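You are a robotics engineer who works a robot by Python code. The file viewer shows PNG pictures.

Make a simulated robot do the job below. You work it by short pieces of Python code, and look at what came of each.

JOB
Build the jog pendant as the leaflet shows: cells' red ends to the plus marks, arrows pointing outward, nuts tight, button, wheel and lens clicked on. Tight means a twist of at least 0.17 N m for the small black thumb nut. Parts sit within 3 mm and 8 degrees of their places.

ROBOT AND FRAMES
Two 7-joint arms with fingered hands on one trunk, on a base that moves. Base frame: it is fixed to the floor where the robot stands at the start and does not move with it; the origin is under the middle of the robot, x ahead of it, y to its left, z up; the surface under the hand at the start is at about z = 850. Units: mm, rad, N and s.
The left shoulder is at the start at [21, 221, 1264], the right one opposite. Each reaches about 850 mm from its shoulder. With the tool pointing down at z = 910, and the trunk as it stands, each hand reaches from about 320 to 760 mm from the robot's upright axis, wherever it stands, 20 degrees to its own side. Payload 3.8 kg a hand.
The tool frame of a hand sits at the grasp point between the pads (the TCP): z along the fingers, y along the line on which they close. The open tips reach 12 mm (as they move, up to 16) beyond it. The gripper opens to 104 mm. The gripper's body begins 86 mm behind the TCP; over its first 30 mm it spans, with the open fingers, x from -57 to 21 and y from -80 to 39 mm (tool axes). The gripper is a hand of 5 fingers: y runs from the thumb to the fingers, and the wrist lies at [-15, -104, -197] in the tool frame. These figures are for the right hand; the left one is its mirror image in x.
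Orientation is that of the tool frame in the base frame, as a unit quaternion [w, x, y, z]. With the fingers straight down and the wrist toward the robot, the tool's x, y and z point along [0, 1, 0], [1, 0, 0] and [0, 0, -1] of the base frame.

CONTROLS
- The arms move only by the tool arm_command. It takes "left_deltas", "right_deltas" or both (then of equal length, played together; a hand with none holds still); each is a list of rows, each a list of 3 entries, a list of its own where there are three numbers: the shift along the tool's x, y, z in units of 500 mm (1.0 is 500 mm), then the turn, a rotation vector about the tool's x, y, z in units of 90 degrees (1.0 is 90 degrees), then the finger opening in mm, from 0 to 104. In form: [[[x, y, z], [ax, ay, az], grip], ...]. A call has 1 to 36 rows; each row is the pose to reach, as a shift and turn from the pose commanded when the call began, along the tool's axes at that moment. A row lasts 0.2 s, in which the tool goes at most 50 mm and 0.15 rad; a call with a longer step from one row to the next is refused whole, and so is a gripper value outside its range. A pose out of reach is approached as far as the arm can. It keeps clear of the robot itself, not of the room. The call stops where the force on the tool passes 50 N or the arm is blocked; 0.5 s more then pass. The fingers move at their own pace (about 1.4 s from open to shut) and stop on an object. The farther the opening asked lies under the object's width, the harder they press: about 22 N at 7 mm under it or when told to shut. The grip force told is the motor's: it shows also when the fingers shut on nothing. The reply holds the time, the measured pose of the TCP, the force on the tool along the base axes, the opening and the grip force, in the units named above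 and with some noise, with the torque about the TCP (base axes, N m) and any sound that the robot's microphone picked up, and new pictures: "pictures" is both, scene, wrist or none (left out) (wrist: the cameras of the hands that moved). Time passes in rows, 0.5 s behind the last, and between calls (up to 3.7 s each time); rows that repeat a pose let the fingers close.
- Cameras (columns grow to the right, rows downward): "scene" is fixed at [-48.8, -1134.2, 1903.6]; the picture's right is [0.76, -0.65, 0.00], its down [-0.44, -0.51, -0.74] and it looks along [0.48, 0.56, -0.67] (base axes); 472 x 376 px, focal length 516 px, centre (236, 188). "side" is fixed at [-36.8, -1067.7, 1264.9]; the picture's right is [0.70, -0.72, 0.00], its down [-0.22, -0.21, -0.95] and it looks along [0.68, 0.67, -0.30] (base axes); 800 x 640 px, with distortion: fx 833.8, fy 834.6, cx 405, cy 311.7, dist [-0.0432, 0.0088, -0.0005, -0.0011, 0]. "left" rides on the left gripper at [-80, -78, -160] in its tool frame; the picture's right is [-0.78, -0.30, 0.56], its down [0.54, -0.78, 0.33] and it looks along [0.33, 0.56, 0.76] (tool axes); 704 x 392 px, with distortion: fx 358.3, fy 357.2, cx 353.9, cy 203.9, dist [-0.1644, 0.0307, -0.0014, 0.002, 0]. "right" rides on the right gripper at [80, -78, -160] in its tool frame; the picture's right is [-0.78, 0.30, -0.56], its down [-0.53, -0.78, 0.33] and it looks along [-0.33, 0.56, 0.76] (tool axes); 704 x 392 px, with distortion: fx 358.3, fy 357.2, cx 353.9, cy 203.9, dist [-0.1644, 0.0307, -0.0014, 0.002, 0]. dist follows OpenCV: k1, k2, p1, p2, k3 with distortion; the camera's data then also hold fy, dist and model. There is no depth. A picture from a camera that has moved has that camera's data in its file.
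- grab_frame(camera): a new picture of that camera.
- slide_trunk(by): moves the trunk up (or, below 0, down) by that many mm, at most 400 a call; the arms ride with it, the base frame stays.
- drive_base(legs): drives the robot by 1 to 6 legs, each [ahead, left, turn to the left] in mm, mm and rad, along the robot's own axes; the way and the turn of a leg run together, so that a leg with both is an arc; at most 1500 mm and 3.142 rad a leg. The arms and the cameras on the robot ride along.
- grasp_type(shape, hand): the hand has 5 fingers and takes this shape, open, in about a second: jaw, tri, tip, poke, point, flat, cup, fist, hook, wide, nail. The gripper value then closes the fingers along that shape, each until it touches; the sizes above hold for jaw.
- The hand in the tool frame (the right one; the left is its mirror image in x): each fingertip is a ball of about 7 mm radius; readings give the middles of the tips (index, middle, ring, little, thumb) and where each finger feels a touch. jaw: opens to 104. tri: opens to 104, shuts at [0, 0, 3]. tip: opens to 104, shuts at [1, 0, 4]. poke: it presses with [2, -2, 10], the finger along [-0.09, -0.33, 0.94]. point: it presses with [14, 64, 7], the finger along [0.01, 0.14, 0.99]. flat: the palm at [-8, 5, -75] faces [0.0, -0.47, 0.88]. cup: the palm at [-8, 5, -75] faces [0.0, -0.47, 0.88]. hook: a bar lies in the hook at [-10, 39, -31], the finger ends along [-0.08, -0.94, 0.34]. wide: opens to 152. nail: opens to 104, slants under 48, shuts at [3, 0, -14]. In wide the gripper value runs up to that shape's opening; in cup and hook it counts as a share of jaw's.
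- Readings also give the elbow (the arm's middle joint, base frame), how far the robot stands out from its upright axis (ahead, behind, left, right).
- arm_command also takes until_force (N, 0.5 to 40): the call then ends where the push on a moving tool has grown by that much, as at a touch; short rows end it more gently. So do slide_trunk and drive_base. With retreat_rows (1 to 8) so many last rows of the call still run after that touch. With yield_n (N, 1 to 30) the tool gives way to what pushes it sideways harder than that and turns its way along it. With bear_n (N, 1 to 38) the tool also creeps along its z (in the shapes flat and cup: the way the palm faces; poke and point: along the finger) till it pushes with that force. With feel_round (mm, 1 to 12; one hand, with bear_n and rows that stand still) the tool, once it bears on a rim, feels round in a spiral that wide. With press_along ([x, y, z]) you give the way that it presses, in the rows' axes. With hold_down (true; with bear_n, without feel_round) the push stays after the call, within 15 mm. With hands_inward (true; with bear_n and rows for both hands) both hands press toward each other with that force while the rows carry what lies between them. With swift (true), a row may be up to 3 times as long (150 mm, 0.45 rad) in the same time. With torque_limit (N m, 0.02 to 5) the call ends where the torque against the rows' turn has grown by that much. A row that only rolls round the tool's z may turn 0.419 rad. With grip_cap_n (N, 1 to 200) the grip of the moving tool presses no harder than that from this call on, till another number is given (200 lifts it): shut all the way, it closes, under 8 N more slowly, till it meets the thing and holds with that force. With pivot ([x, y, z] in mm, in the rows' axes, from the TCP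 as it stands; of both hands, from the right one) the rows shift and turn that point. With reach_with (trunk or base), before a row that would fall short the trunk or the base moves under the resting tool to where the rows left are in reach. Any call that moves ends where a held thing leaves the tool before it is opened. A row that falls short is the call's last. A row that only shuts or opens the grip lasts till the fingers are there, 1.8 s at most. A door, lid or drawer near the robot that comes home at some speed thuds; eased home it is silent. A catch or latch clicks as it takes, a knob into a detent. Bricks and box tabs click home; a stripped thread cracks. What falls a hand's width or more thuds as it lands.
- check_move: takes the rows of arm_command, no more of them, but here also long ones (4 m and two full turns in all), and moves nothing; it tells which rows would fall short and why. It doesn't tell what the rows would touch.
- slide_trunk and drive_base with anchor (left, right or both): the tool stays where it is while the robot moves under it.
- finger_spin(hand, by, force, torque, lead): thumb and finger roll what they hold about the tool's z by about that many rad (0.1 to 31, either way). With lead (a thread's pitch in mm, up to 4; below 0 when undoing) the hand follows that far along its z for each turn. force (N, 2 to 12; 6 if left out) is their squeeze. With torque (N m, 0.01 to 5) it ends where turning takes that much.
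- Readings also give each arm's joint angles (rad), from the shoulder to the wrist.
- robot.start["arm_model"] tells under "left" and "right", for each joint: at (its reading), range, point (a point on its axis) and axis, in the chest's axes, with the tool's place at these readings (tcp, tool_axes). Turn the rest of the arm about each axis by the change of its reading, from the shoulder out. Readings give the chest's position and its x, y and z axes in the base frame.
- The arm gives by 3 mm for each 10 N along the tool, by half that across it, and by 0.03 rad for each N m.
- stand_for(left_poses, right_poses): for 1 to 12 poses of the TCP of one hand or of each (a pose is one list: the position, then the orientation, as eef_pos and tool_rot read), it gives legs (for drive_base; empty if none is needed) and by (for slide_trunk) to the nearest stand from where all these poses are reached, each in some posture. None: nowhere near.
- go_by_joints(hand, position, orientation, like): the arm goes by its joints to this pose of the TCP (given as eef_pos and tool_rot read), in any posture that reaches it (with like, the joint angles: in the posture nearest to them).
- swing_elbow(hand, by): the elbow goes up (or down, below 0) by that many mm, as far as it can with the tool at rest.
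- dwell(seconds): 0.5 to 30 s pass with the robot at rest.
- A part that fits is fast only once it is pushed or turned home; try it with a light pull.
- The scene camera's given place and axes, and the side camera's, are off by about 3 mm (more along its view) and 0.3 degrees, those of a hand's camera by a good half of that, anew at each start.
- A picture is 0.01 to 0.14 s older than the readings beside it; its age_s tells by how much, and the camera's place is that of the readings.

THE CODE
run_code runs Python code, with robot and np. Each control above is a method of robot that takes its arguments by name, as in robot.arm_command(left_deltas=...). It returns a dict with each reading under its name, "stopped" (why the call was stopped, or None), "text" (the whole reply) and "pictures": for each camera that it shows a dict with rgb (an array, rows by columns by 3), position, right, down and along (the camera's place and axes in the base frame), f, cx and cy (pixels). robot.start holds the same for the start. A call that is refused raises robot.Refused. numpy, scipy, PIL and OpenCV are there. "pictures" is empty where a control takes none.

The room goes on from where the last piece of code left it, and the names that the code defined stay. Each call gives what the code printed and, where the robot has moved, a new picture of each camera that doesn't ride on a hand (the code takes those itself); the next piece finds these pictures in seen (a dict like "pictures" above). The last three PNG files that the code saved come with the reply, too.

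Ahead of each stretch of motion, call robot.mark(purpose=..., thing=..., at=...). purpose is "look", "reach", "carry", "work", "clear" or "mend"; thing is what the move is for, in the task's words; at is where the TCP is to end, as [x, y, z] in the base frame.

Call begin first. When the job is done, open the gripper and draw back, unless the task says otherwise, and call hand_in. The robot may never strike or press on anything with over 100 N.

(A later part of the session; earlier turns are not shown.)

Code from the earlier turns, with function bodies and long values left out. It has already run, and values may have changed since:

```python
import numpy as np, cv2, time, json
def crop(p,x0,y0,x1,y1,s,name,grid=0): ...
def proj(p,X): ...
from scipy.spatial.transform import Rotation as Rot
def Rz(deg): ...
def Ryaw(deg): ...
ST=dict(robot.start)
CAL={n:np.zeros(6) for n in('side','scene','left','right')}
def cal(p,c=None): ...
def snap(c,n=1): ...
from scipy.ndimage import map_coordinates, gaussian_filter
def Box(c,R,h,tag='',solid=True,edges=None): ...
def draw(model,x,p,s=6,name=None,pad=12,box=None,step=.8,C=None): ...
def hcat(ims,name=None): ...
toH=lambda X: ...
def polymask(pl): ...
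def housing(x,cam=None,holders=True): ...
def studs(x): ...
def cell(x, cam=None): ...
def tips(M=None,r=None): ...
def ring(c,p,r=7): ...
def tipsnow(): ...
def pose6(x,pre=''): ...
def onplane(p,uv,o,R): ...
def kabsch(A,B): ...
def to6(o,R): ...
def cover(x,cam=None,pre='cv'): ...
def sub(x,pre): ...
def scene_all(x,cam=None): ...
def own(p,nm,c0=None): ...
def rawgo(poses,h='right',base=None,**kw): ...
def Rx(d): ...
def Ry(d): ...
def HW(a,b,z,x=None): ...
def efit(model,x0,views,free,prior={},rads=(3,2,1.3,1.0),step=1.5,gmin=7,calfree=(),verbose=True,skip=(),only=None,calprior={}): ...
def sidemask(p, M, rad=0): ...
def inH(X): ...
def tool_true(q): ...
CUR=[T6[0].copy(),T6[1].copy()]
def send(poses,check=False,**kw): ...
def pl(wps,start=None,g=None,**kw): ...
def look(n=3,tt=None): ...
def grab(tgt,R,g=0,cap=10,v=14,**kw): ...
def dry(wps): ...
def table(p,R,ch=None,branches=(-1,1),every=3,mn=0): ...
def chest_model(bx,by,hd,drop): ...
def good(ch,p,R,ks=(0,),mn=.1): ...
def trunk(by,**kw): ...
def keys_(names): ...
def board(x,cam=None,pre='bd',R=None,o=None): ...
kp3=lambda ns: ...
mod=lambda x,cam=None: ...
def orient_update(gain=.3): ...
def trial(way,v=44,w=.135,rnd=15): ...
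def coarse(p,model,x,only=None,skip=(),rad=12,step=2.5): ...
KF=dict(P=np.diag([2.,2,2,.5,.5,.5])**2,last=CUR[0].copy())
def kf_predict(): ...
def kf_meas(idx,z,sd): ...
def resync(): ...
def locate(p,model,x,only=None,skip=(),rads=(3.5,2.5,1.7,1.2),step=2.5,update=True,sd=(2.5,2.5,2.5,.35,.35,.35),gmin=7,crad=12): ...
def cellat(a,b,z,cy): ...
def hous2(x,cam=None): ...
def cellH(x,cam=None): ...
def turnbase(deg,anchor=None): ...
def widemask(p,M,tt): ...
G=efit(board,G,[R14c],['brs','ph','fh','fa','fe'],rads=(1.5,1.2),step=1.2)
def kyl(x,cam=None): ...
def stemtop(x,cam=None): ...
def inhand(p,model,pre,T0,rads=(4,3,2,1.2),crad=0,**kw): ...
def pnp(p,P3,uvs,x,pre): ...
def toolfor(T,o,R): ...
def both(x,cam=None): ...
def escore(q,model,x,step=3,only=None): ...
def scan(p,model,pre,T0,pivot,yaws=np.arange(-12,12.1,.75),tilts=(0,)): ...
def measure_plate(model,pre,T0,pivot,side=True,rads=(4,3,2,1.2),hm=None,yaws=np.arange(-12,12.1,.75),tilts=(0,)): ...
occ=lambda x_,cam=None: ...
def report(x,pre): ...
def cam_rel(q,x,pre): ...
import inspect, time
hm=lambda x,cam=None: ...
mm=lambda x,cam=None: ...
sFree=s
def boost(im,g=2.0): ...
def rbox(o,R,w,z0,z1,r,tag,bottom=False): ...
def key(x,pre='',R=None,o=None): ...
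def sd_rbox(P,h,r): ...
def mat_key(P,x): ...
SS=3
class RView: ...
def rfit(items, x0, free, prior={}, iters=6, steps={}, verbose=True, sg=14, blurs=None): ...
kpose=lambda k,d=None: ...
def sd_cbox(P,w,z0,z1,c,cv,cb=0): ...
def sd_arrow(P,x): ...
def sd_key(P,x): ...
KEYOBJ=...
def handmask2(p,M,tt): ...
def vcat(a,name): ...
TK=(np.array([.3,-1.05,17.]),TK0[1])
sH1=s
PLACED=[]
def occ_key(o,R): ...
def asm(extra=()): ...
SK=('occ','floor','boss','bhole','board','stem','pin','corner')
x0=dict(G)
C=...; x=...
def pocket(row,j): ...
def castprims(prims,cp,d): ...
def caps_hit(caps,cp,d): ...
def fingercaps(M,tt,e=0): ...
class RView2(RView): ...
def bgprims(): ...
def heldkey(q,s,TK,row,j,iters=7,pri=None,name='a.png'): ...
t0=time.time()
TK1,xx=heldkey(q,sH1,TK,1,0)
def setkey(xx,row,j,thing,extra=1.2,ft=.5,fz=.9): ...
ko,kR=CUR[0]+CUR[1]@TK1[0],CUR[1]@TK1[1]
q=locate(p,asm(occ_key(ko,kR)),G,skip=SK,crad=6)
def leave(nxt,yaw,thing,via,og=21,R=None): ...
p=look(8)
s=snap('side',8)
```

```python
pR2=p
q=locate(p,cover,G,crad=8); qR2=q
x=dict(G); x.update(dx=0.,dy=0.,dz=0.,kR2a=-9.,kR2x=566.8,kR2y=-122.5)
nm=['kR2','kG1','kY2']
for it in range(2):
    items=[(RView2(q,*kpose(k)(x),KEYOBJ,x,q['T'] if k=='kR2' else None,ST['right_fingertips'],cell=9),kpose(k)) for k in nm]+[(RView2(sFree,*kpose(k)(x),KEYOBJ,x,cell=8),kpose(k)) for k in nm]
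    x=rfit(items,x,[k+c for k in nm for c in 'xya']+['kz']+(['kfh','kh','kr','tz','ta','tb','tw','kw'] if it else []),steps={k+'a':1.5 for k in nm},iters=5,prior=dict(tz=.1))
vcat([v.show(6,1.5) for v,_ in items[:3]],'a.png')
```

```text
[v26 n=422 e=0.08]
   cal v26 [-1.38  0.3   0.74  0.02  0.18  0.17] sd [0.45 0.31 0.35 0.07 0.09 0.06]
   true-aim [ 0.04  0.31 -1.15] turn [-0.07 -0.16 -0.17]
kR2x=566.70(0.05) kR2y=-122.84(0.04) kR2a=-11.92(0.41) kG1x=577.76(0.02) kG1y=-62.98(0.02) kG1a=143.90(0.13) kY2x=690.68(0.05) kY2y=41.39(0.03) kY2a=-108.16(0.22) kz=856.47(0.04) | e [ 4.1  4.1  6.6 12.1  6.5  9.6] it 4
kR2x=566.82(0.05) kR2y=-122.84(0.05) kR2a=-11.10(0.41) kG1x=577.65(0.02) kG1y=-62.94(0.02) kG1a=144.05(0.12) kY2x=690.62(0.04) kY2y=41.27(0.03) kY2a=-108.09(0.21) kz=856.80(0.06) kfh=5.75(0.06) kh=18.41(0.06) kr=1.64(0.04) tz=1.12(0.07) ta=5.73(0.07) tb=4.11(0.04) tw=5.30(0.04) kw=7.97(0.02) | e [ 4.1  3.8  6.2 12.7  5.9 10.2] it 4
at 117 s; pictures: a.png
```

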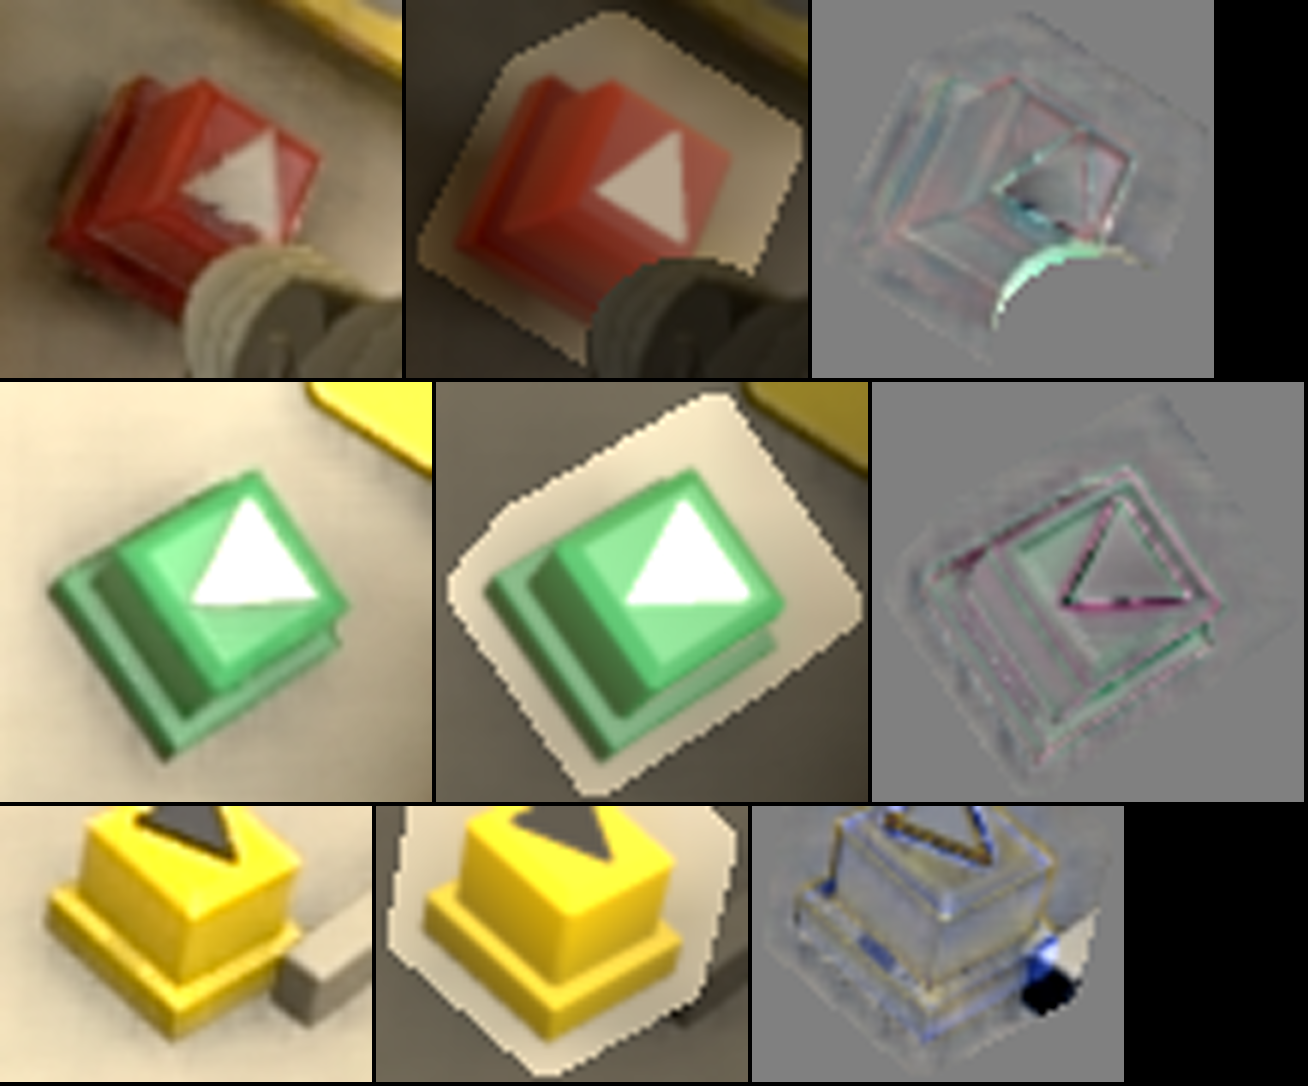

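```python
G.update(kh=18.6,tz=1.0,ta=5.9,tb=4.1,tw=5.4,kz=856.7,kfh=5.8,kw=8.0)
for k in nm:
    for c in 'xya': G[k+c]=x[k+c]
def pickkey(k,dy=0,og=20,R=None,thing='key',zt=16.8):
    ok_,Rk=kpose(k)(G); R=Ryaw(G[k+'a']+dy) if R is None else R; tgt=ok_-R@[.4,-.3,zt]
    robot.mark(purpose='reach',thing=thing,at=tgt.round(0).tolist())
    ps=pl([(tgt+[0,0,14],R,og),(tgt,R,og)],v=12,rnd=6)
    r=send(ps+[ps[-1],(tgt,R,0),(tgt,R,0)],grip_cap_n=12); t=r['right_touch']
    assert t[0] and t[4] and 6<r['right_grip_width']<18
    return (np.array([.4,-.4,zt]),CUR[1].T@Rk)
def carrypath(TK,row,j,via,h=9):
    o,Rp=pocket(row,j); tp,Rt=toolfor(TK,o+[0,0,h],Rp); P0=CUR[0].copy()
    return tp,pl([(P0+[0,0,24],CUR[1],0)]+via+[(tp+[0,14,42],Rt,0),(tp+[0,0,24],Rt,0),(tp,Rt,0)],rnd=12)
TK=pickkey('kR2',thing='red key')
tp,ps=carrypath(TK,-1,0,[([560,-160,935],10,0),([545,-320,955],85,0)])
print(len(ps),dry([(a,b) for a,b,_ in ps]))
```

```text
t 119.0 stopped: None | pos [565.6, -120.9, 873.3] F [-0.3, 0.0, 0.3] T [0.02, 0.0, 0.01] w 12.1 gf 11.9 | q [0.801, 0.506, -1.035, 1.939, 0.244, -1.688, 1.306] elbow [331.4, -411.3, 1003.7]
   > right_mean force: [-0.17, -0.07, 0.23]
   > right_touch: [[0.8, 6.9, 4.1], -, -, -, [0.1, -9.0, 3.9]]
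   > right joints allow a turn about the tool's z of: [0.524, -4.189]
   aim [ 567.04 -123.29  873.5 ] cam-aim [-0.62  0.11  0.34] eef-aim [-1.44  2.39 -0.2 ] turn [ 0.23 -0.02 -0.11] 7 rows; tips [0.4, 10.5, 3.3] [0.2, -13.9, 2.6]
26 every row is in reach
at 119 s; pictures: scene, side
```

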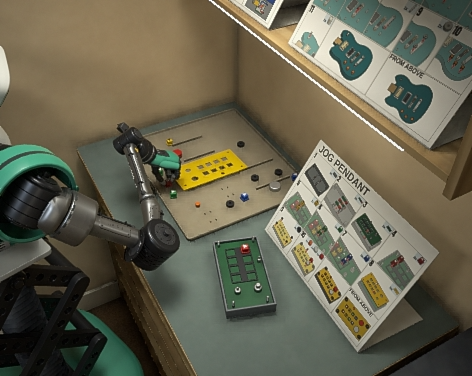

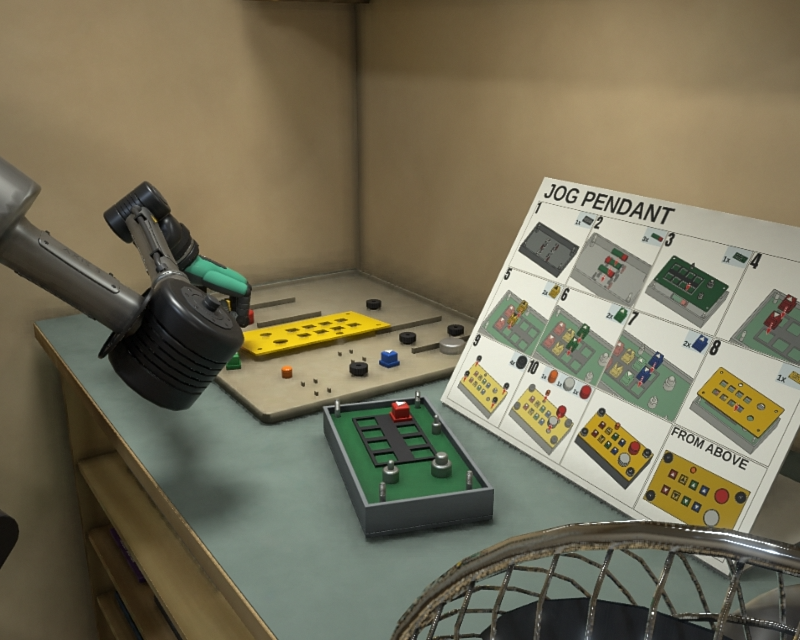

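```python
def hoverfit(TK,row,j,side=True,crad=8):
    global p,s,q
    p=look(6); s=snap('side',8); ko,kR=CUR[0]+CUR[1]@TK[0],CUR[1]@TK[1]
    q=locate(p,asm(occ_key(ko,kR)),G,skip=SK,crad=crad)
    uv=proj(s,pocket(row,j)[0]).astype(int)
    hcat([crop(boost(p['rgb'],1.3),240,190,420,370,4,'tmp_.jpg'),crop(boost(s['rgb'],1.3),uv[0]-45,uv[1]-55,uv[0]+45,uv[1]+35,8,'tmp_.jpg')],'b.png')
    return heldkey(q,s if side else None,TK,row,j)
robot.mark(purpose='carry',thing='red key',at=(tp-[0,0,9]).round(0).tolist())
r=send(ps); resync()
TK1,xx=hoverfit(TK,-1,0)
```

```text
t 124.7 stopped: None | pos [519.4, -463.4, 901.8] F [-1.1, 0.6, -0.1] T [-0.05, -0.02, 0.01] w 12.1 gf 11.9 | q [1.094, 1.121, -1.061, 1.302, 1.819, -1.951, -2.297] elbow [291.6, -550.2, 1129.6]
   > right_touch: [[2.1, 6.1, 4.4], -, -, -, [1.9, -10.0, 3.2]]
   > right joints allow a turn about the tool's z of: [2.094, -0.873]
   aim [ 522.82 -464.25  903.17] cam-aim [-3.42  1.53 -0.54] eef-aim [-3.42  0.85 -1.37] turn [ 0.36  0.07 -0.31] 26 rows; tips [0.4, 10.5, 3.3] [1.9, -13.6, 2.1]
 [v27 n=621 e=0.31]
   cal v27 [0.77 3.36 1.75 0.01 0.41 0.29] sd [0.27 0.36 0.14 0.1  0.08 0.05]
   true-aim [ 2.86  2.81 -1.36] turn [ 0.3   0.2  -0.35]
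   expected {'ua': np.float64(-0.5), 'ub': np.float64(3.42), 'uz': np.float64(7.2), 'ra': np.float64(0.18), 'rb': np.float64(0.34), 'rz': np.float64(-0.42)}
ua=-0.59(0.17) ub=2.62(0.15) uz=7.36(0.12) ra=0.83(0.53) rb=-1.64(0.51) rz=-0.28(0.47) | e [6.1 4.2] it 3
ua=-0.84(0.14) ub=1.39(0.11) uz=7.72(0.11) ra=-1.71(0.42) rb=-0.90(0.43) rz=-2.78(0.44) | e [4.4 4.2] it 6
   in tool [ 2.43 -0.07 16.27]
at 125 s; pictures: scene, side, b.png, a.png
```

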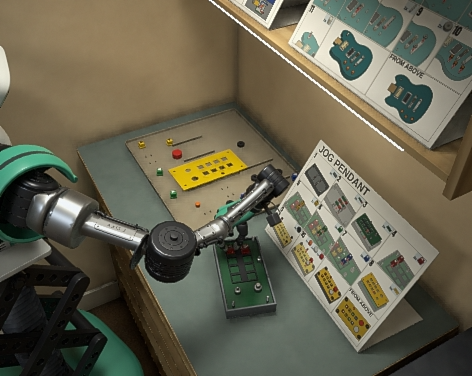

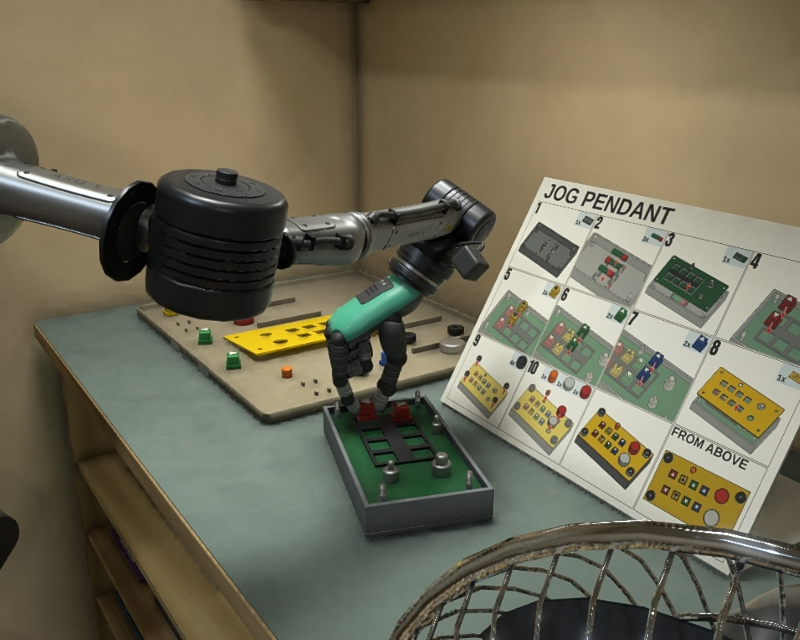

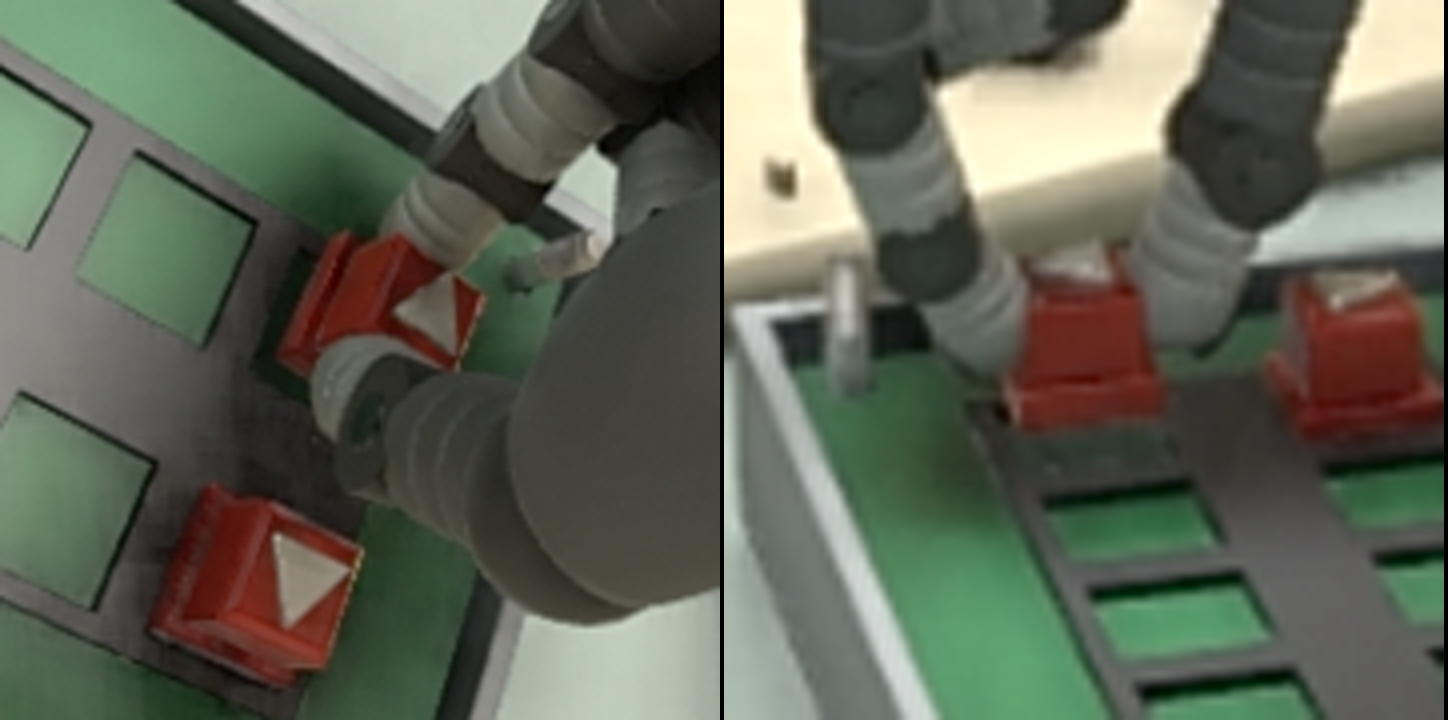

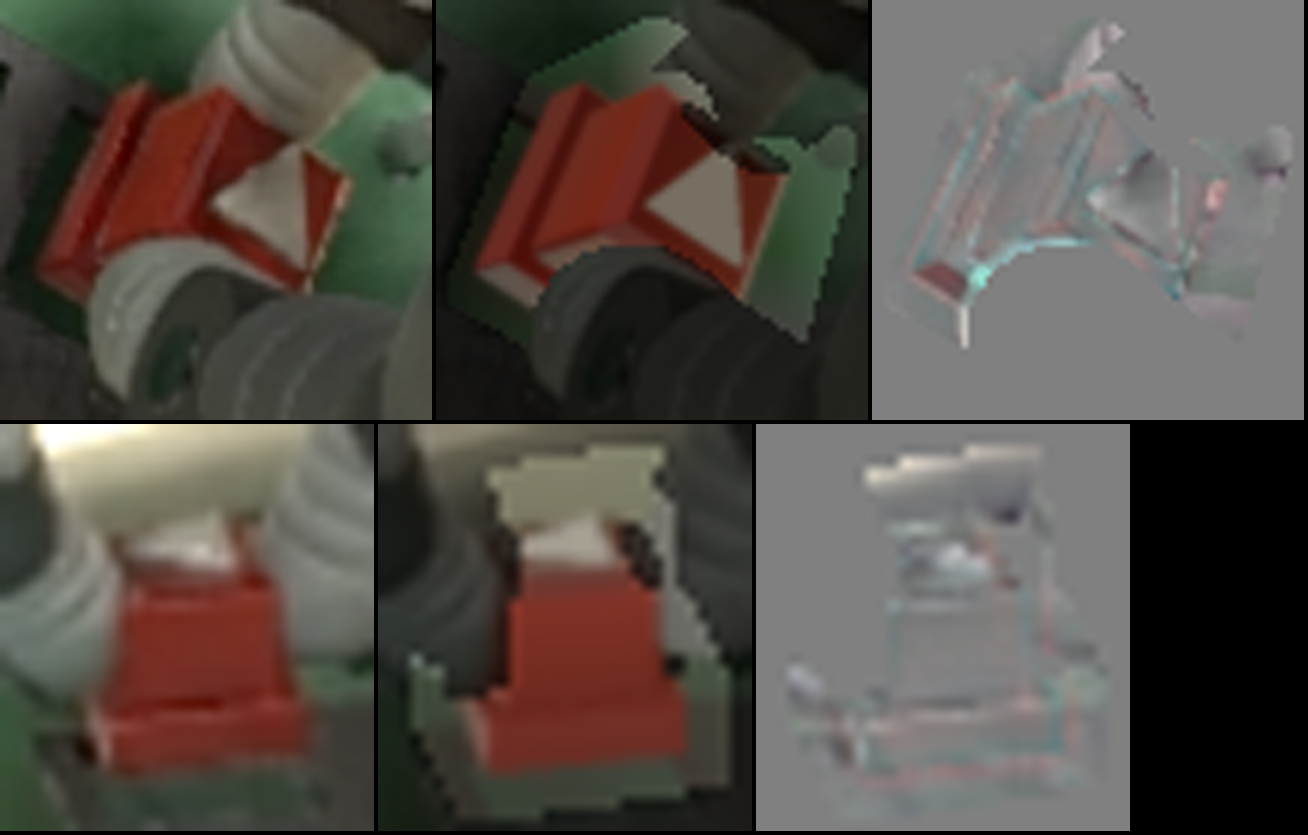

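```python
def fingercaps(M,tt,e=0):
    W=lambda t:np.array(t,float)@M[1].T+M[0]; i,t=np.array(tt[0],float),np.array(tt[4],float)
    return [(W(i+[0,.3,0]),W(i+[0,8.,-17]),6.3+e,7+e),(W(i+[0,8.,-17]),W(i+[0,17,-40]),7+e,8+e)],[(W(t+[0,1.2,0]),W(t+[0,-8.8,-17]),7.8+e,8.4+e),(W(t+[0,-9.5,-17]),W(t+[0,-24,-42]),8.5+e,10+e),(W(t+[0,-3,2]),W(t+[0,-7,-2]),5+e,6+e)]
def refit_board(q,s,extra):
    s2=dict(s); s2['mask']=sidemask(s,q['T'],rad=2)
    x,C=efit(asm(extra),G,[q,s2],['bdx','bdy','bdyaw','hx','hyy','hy'],prior=dict(bdx=.3,bdy=.3,bdyaw=.1,hx=.3,hyy=.3,hy=.1),calfree=(q['name'],),skip=SK,rads=(1.5,1.1,1),step=1.2,calprior={q['name']:(np.zeros(6),[3.5,3.5,3.5,.35,.35,.35])})
    for k in ['bdx','bdy','bdyaw','hx','hyy','hy']: G[k]=x[k]
    CAL[q['name']]=C[q['name']]; q=cal(q); q['T']=tool_true(q); CUR[0]=q['T'][0].copy(); KF['last']=CUR[0].copy(); return q
def heldkey(q,s,TK,row,j,pri=None,name='a.png',x0=None):
    o,Rp=pocket(row,j); T_=q['T']; ko,kR=T_[0]+T_[1]@TK[0],T_[1]@TK[1]; Rb=pose6(G,'bd')[1]; F=['ua','ub','uz','ra','rb','rz']
    x=dict(G); x.update(zip(F[:3],Rb.T@(ko-o))); x.update(zip(F[3:],np.degrees(Rb.T@Rot.from_matrix(kR@Rp.T).as_rotvec())))
    print('   expected',{k:round(float(x[k]),2) for k in F})
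    pf=lambda x:(o+Rb@[x['ua'],x['ub'],x['uz']],Rot.from_rotvec(Rb@np.radians([x['ra'],x['rb'],x['rz']])).as_matrix()@Rp)
    tt=ST['right_fingertips']; pri=pri or dict(ua=2,ub=2,uz=1.2,ra=1.5,rb=1.5,rz=2.5); pri={k:(x[k],v) for k,v in pri.items()}; pr=bgprims()
    if x0: x.update({k:x0[k] for k in F})
    for n_ in range(5):
        items=[(RView2(v,*pf(x),KEYOBJ,x,T_,tt,pr),pf) for v in([q] if s is None else [q,s])]; xo=x
        x=rfit(items,x,F,prior=pri,steps=dict(ra=1.2,rb=1.2,rz=1.2),iters=5 if n_==0 else 3,sg=30 if n_==0 and not x0 else 16)
        if n_ and max(abs(x[k]-xo[k]) for k in F[:3])<.08 and abs(x['rz']-xo['rz'])<.3: break
    vcat([v.show(z,1.5) for (v,_),z in zip(items,(6,11))],name)
    ko,kR=pf(x); TK1=(T_[1].T@(ko-T_[0]),T_[1].T@kR); print('   in tool',TK1[0])
    return TK1,x
ex=occ_key(CUR[0]+CUR[1]@TK1[0],CUR[1]@TK1[1])
q=refit_board(q,s,ex)
TK1,xx=heldkey(q,s,TK,-1,0,x0=xx)
draw(asm(ex),G,q,s=4,name='b.png',box=[130,130,400,392]);
```

```text
bdx=504.21(0.06) bdy=-532.80(0.07) bdyaw=-30.82(0.05) hx=503.83(0.07) hyy=-532.74(0.08) hy=-30.84(0.04) [v27 n=1056 e=0.26] [side n=1150 e=0.16]
   cal v27 [1.16 3.87 2.48 0.22 0.22 0.29] sd [0.32 0.32 0.13 0.09 0.09 0.05]
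   expected {'ua': -0.78, 'ub': 3.37, 'uz': 6.49, 'ra': -0.03, 'rb': 0.4, 'rz': -0.32}
ua=-0.66(0.15) ub=0.95(0.10) uz=7.83(0.11) ra=-1.96(0.40) rb=-1.09(0.48) rz=-3.02(0.45) | e [4.3 4.1] it 3
ua=-0.65(0.15) ub=0.94(0.10) uz=7.84(0.11) ra=-1.97(0.39) rb=-1.10(0.46) rz=-2.97(0.44) | e [4.4 4.1] it 0
   in tool [ 2.83 -0.54 15.45]
at 125 s; pictures: a.png, b.png
```

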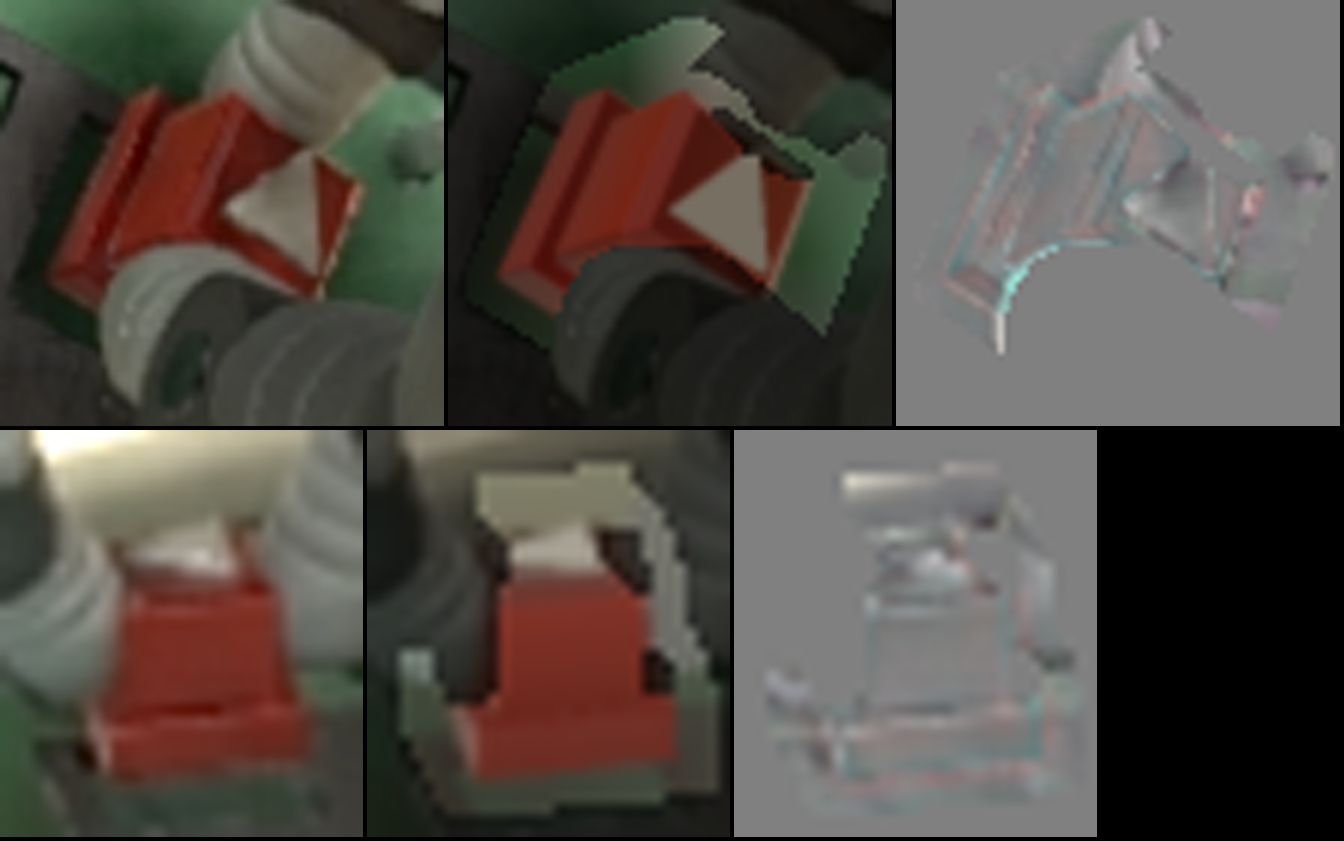

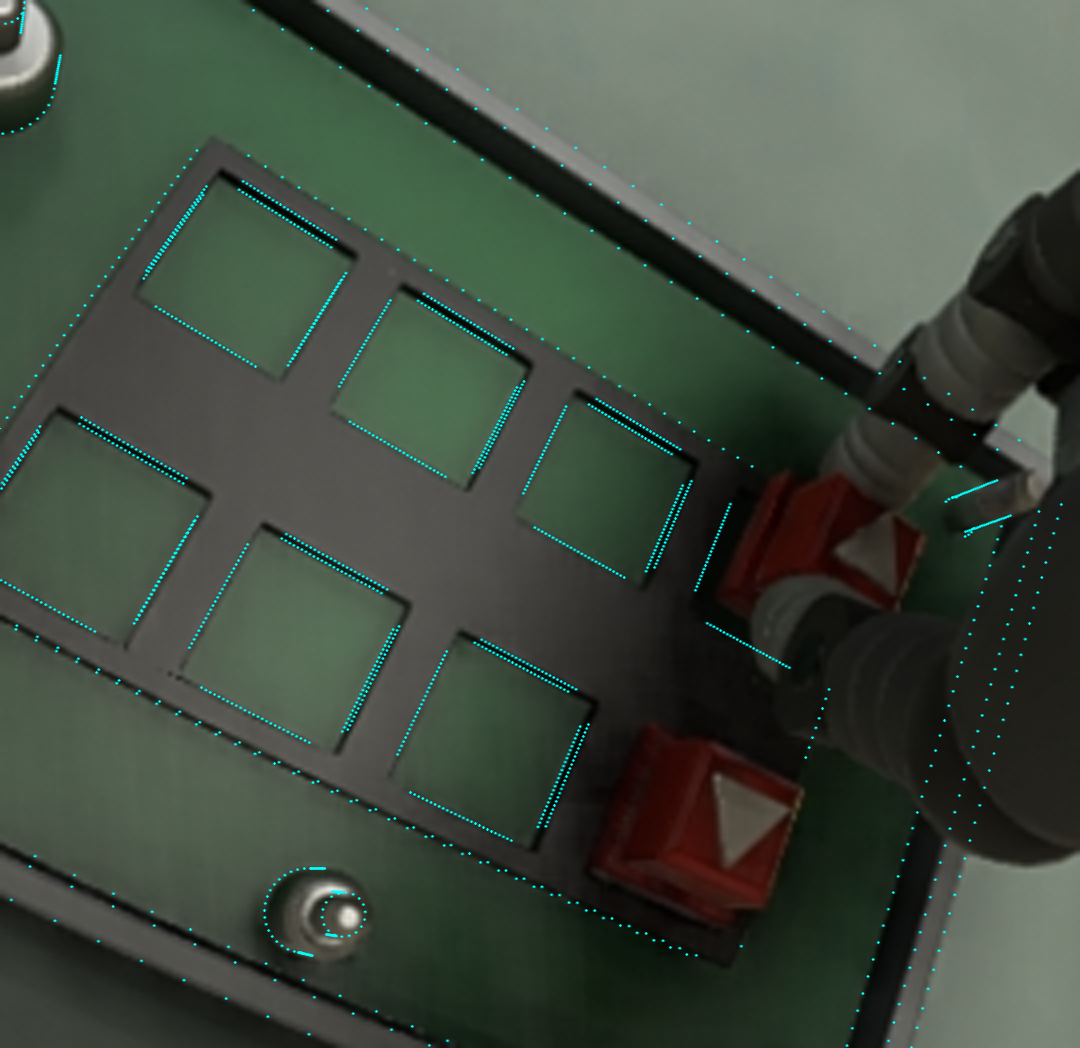

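```python
def seated(row,j,views,name=None,F=('ua','ub','uz','rz'),M=None):
    o,Rp=pocket(row,j); Rb=pose6(G,'bd')[1]; x=dict(G,ua=0.,ub=0.,uz=0.,ra=0.,rb=0.,rz=0.)
    pf=lambda x:(o+Rb@[x['ua'],x['ub'],x['uz']],Rot.from_rotvec(Rb@np.radians([x['ra'],x['rb'],x['rz']])).as_matrix()@Rp)
    keep=list(PLACED); PLACED[:]=[k for k in keep if np.linalg.norm(k[0]-o)>5]; pr=bgprims(); PLACED[:]=keep
    for n_ in range(2):
        items=[(RView2(v,*pf(x),KEYOBJ,x,M,ST['right_fingertips'],pr),pf) for v in views]
        x=rfit(items,x,list(F),prior={k:(0,2.5) for k in F},steps=dict(ra=1.2,rb=1.2,rz=1.2),iters=4,sg=16,verbose=n_>0)
    if name: vcat([v.show(6 if v.I.shape[0]>50 else 10,1.5) for v,_ in items],name)
    return x
x=seated(1,0,[q,s],'a.png',M=q['T'])
x=seated(1,0,[q,s],F=('ua','ub','uz','ra','rb','rz'),M=q['T'])
x=seated(1,0,[s],F=('ua','ub','rz'),M=q['T'])
x=seated(1,0,[q],F=('ua','ub','rz'),M=q['T'])
```

```text
ua=-0.27(0.03) ub=0.28(0.05) uz=0.55(0.09) rz=0.31(0.24) | e [3.9 4.2] it 1
ua=-0.42(0.08) ub=0.23(0.11) uz=0.71(0.10) ra=0.01(0.34) rb=0.62(0.26) rz=0.27(0.26) | e [3.8 4.1] it 3
ua=0.08(0.16) ub=1.62(0.19) rz=0.31(1.01) | e [4.1] it 3
ua=-0.41(0.03) ub=0.56(0.03) rz=0.20(0.24) | e [4.] it 0
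at 125 s; pictures: a.png
```

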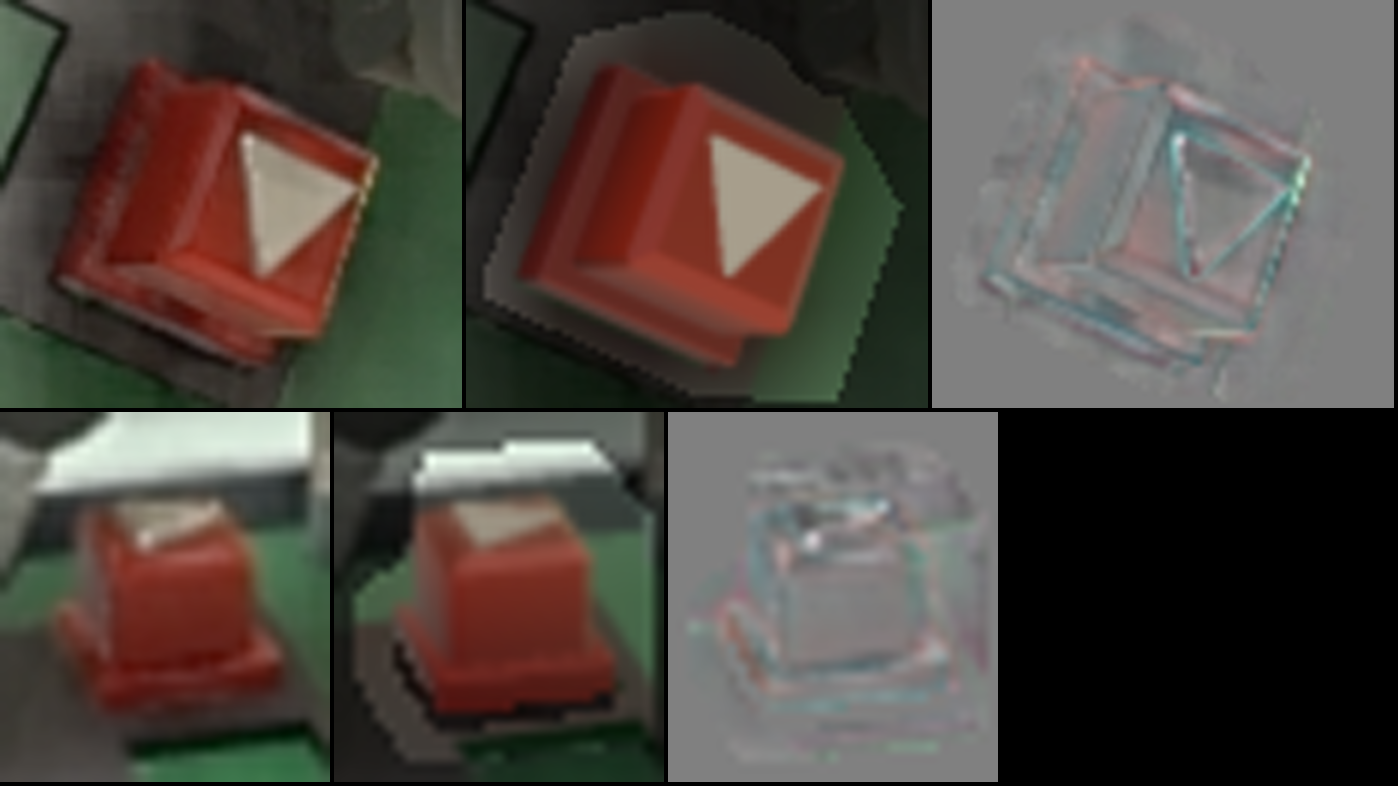

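```python
def after(TK1,row,j):
    global p,s,q
    p=look(4); s=snap('side',6); ko,kR=CUR[0]+CUR[1]@TK1[0],CUR[1]@TK1[1]
    q=locate(p,asm(occ_key(ko,kR)),G,skip=SK,crad=5); uv=proj(s,pocket(row,j)[0]).astype(int)
    hcat([crop(boost(p['rgb'],1.3),270,210,390,330,6,'tmp_.jpg'),crop(boost(s['rgb'],1.3),uv[0]-45,uv[1]-55,uv[0]+45,uv[1]+35,8,'tmp_.jpg')],'b.png')
    return heldkey(q,s,TK1,row,j)
r,tp=setkey(xx,-1,0,'red key',extra=.8)
TK2,x2=after(TK1,-1,0)
```

```text
t 126.5 stopped: None | pos [520.8, -463.8, 895.1] F [-1.2, -0.8, 0.6] T [0.0, 0.0, -0.02] w 12.7 gf 11.8 | q [1.084, 1.112, -1.065, 1.288, 1.803, -1.957, -2.361] elbow [292.0, -548.6, 1122.2]
   > right_touch: [[1.9, 6.9, 4.0], -, -, -, [1.2, -9.7, 1.1]]
   > right joints allow a turn about the tool's z of: [2.094, -0.698]
   aim [ 523.7  -462.27  892.06] cam-aim [-5.09 -2.12  1.46] eef-aim [-2.9  -1.53  3.04] turn [ 0.19 -0.2  -0.14] 6 rows; tips [0.4, 10.5, 3.3] [0.7, -14.3, 2.3]
   planned seat [ 523.7  -462.27  892.86]
 [v28 n=625 e=0.25]
   cal v28 [-0.55 -2.08 -1.55 -0.27  0.41 -0.02] sd [0.24 0.28 0.11 0.08 0.07 0.04]
   true-aim [-0.46 -0.41  2.15] turn [ 0.36 -0.19 -0.27]
   expected {'ua': -0.09, 'ub': -0.45, 'uz': 1.33, 'ra': -0.46, 'rb': -0.91, 'rz': -0.35}
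ua=-0.32(0.15) ub=0.16(0.12) uz=1.45(0.12) ra=-0.07(0.42) rb=-0.79(0.44) rz=1.65(0.42) | e [4.1 5.1] it 4
ua=-0.33(0.17) ub=0.17(0.13) uz=1.25(0.13) ra=-0.47(0.46) rb=-1.23(0.53) rz=1.40(0.49) | e [4.  5.1] it 2
ua=-0.40(0.16) ub=0.19(0.13) uz=1.25(0.13) ra=-0.37(0.48) rb=-1.02(0.51) rz=1.49(0.50) | e [4.  5.1] it 2
   in tool [ 2.18 -0.26 15.55]
at 126 s; pictures: scene, side, b.png, a.png
```

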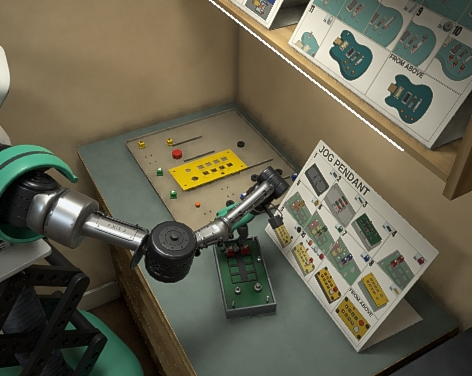

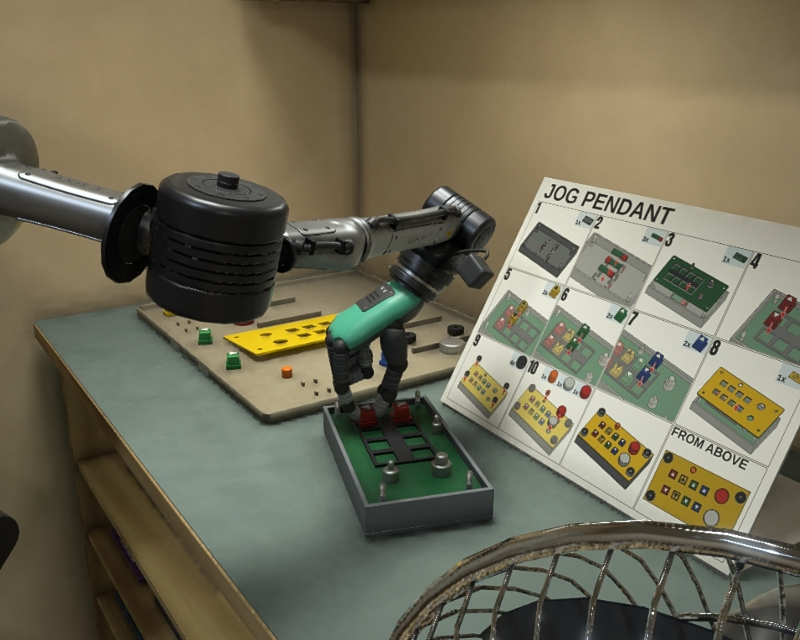

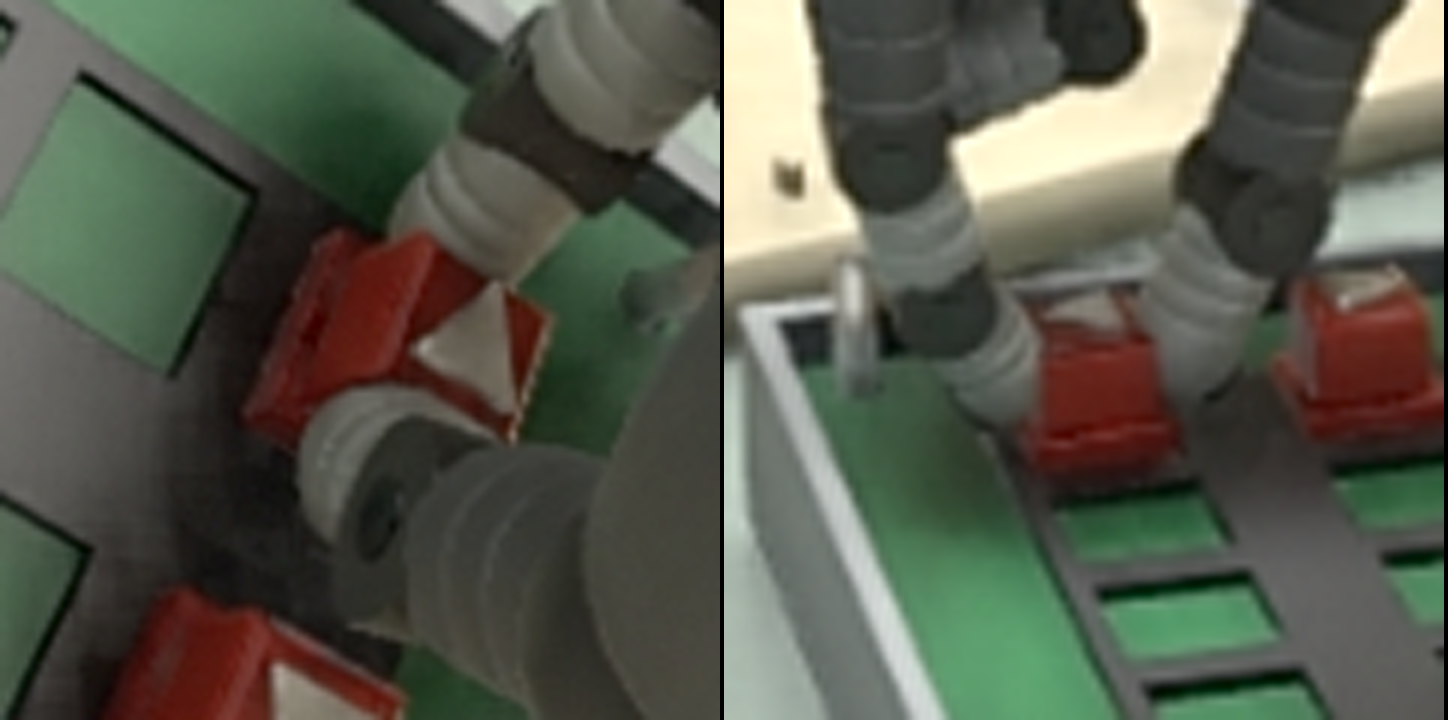

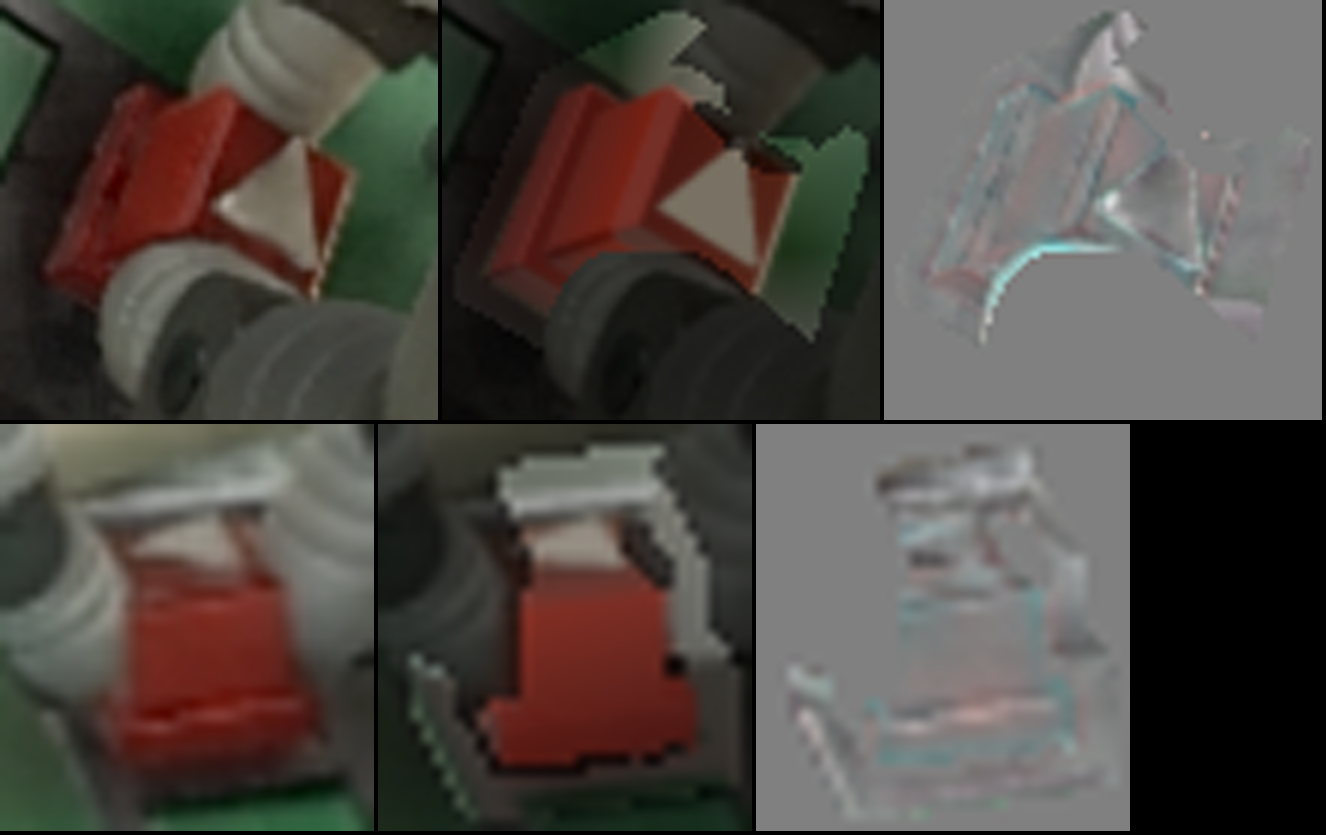

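```python
PLACED.append(pocket(-1,0))
r=leave([690.6,41.3,901],72,'yellow key',[([570,-280,950],115,24),([660,-50,940],80,26)],og=18)
p=look(8); s=snap('side',8)
crop(p,0,0,704,392,2,'a.png')
crop(s,269,337,529,517,5,'b.png');
x=seated(-1,0,[s],F=('ua','uz','rz')); x=seated(1,0,[s],F=('ua','uz','rz'))
```

```text
t 131.2 stopped: None | pos [689.0, 39.7, 901.5] F [-0.5, -0.2, 0.4] T [0.01, 0.0, -0.01] w 25.3 gf 0.1 | q [1.346, 0.045, -1.222, 0.754, 1.47, -1.0, -0.609] elbow [413.1, -268.2, 1116.0]
   > right joints allow a turn about the tool's z of: [1.92, -0.175]
   aim [690.6  41.3 901. ] cam-aim [-0.27 -2.65  0.33] eef-aim [-1.6 -1.6  0.5] turn [ 0.39 -0.05 -0.03] 19 rows; tips [-0.4, 19.7, 4.0] [-0.4, -20.6, 2.9]
ua=1.84(0.10) uz=-0.79(0.09) rz=-1.29(0.81) | e [13.7] it 3
ua=0.25(0.06) uz=0.83(0.04) rz=-0.53(0.47) | e [7.7] it 3
at 131 s; pictures: scene, side, a.png, b.png
```

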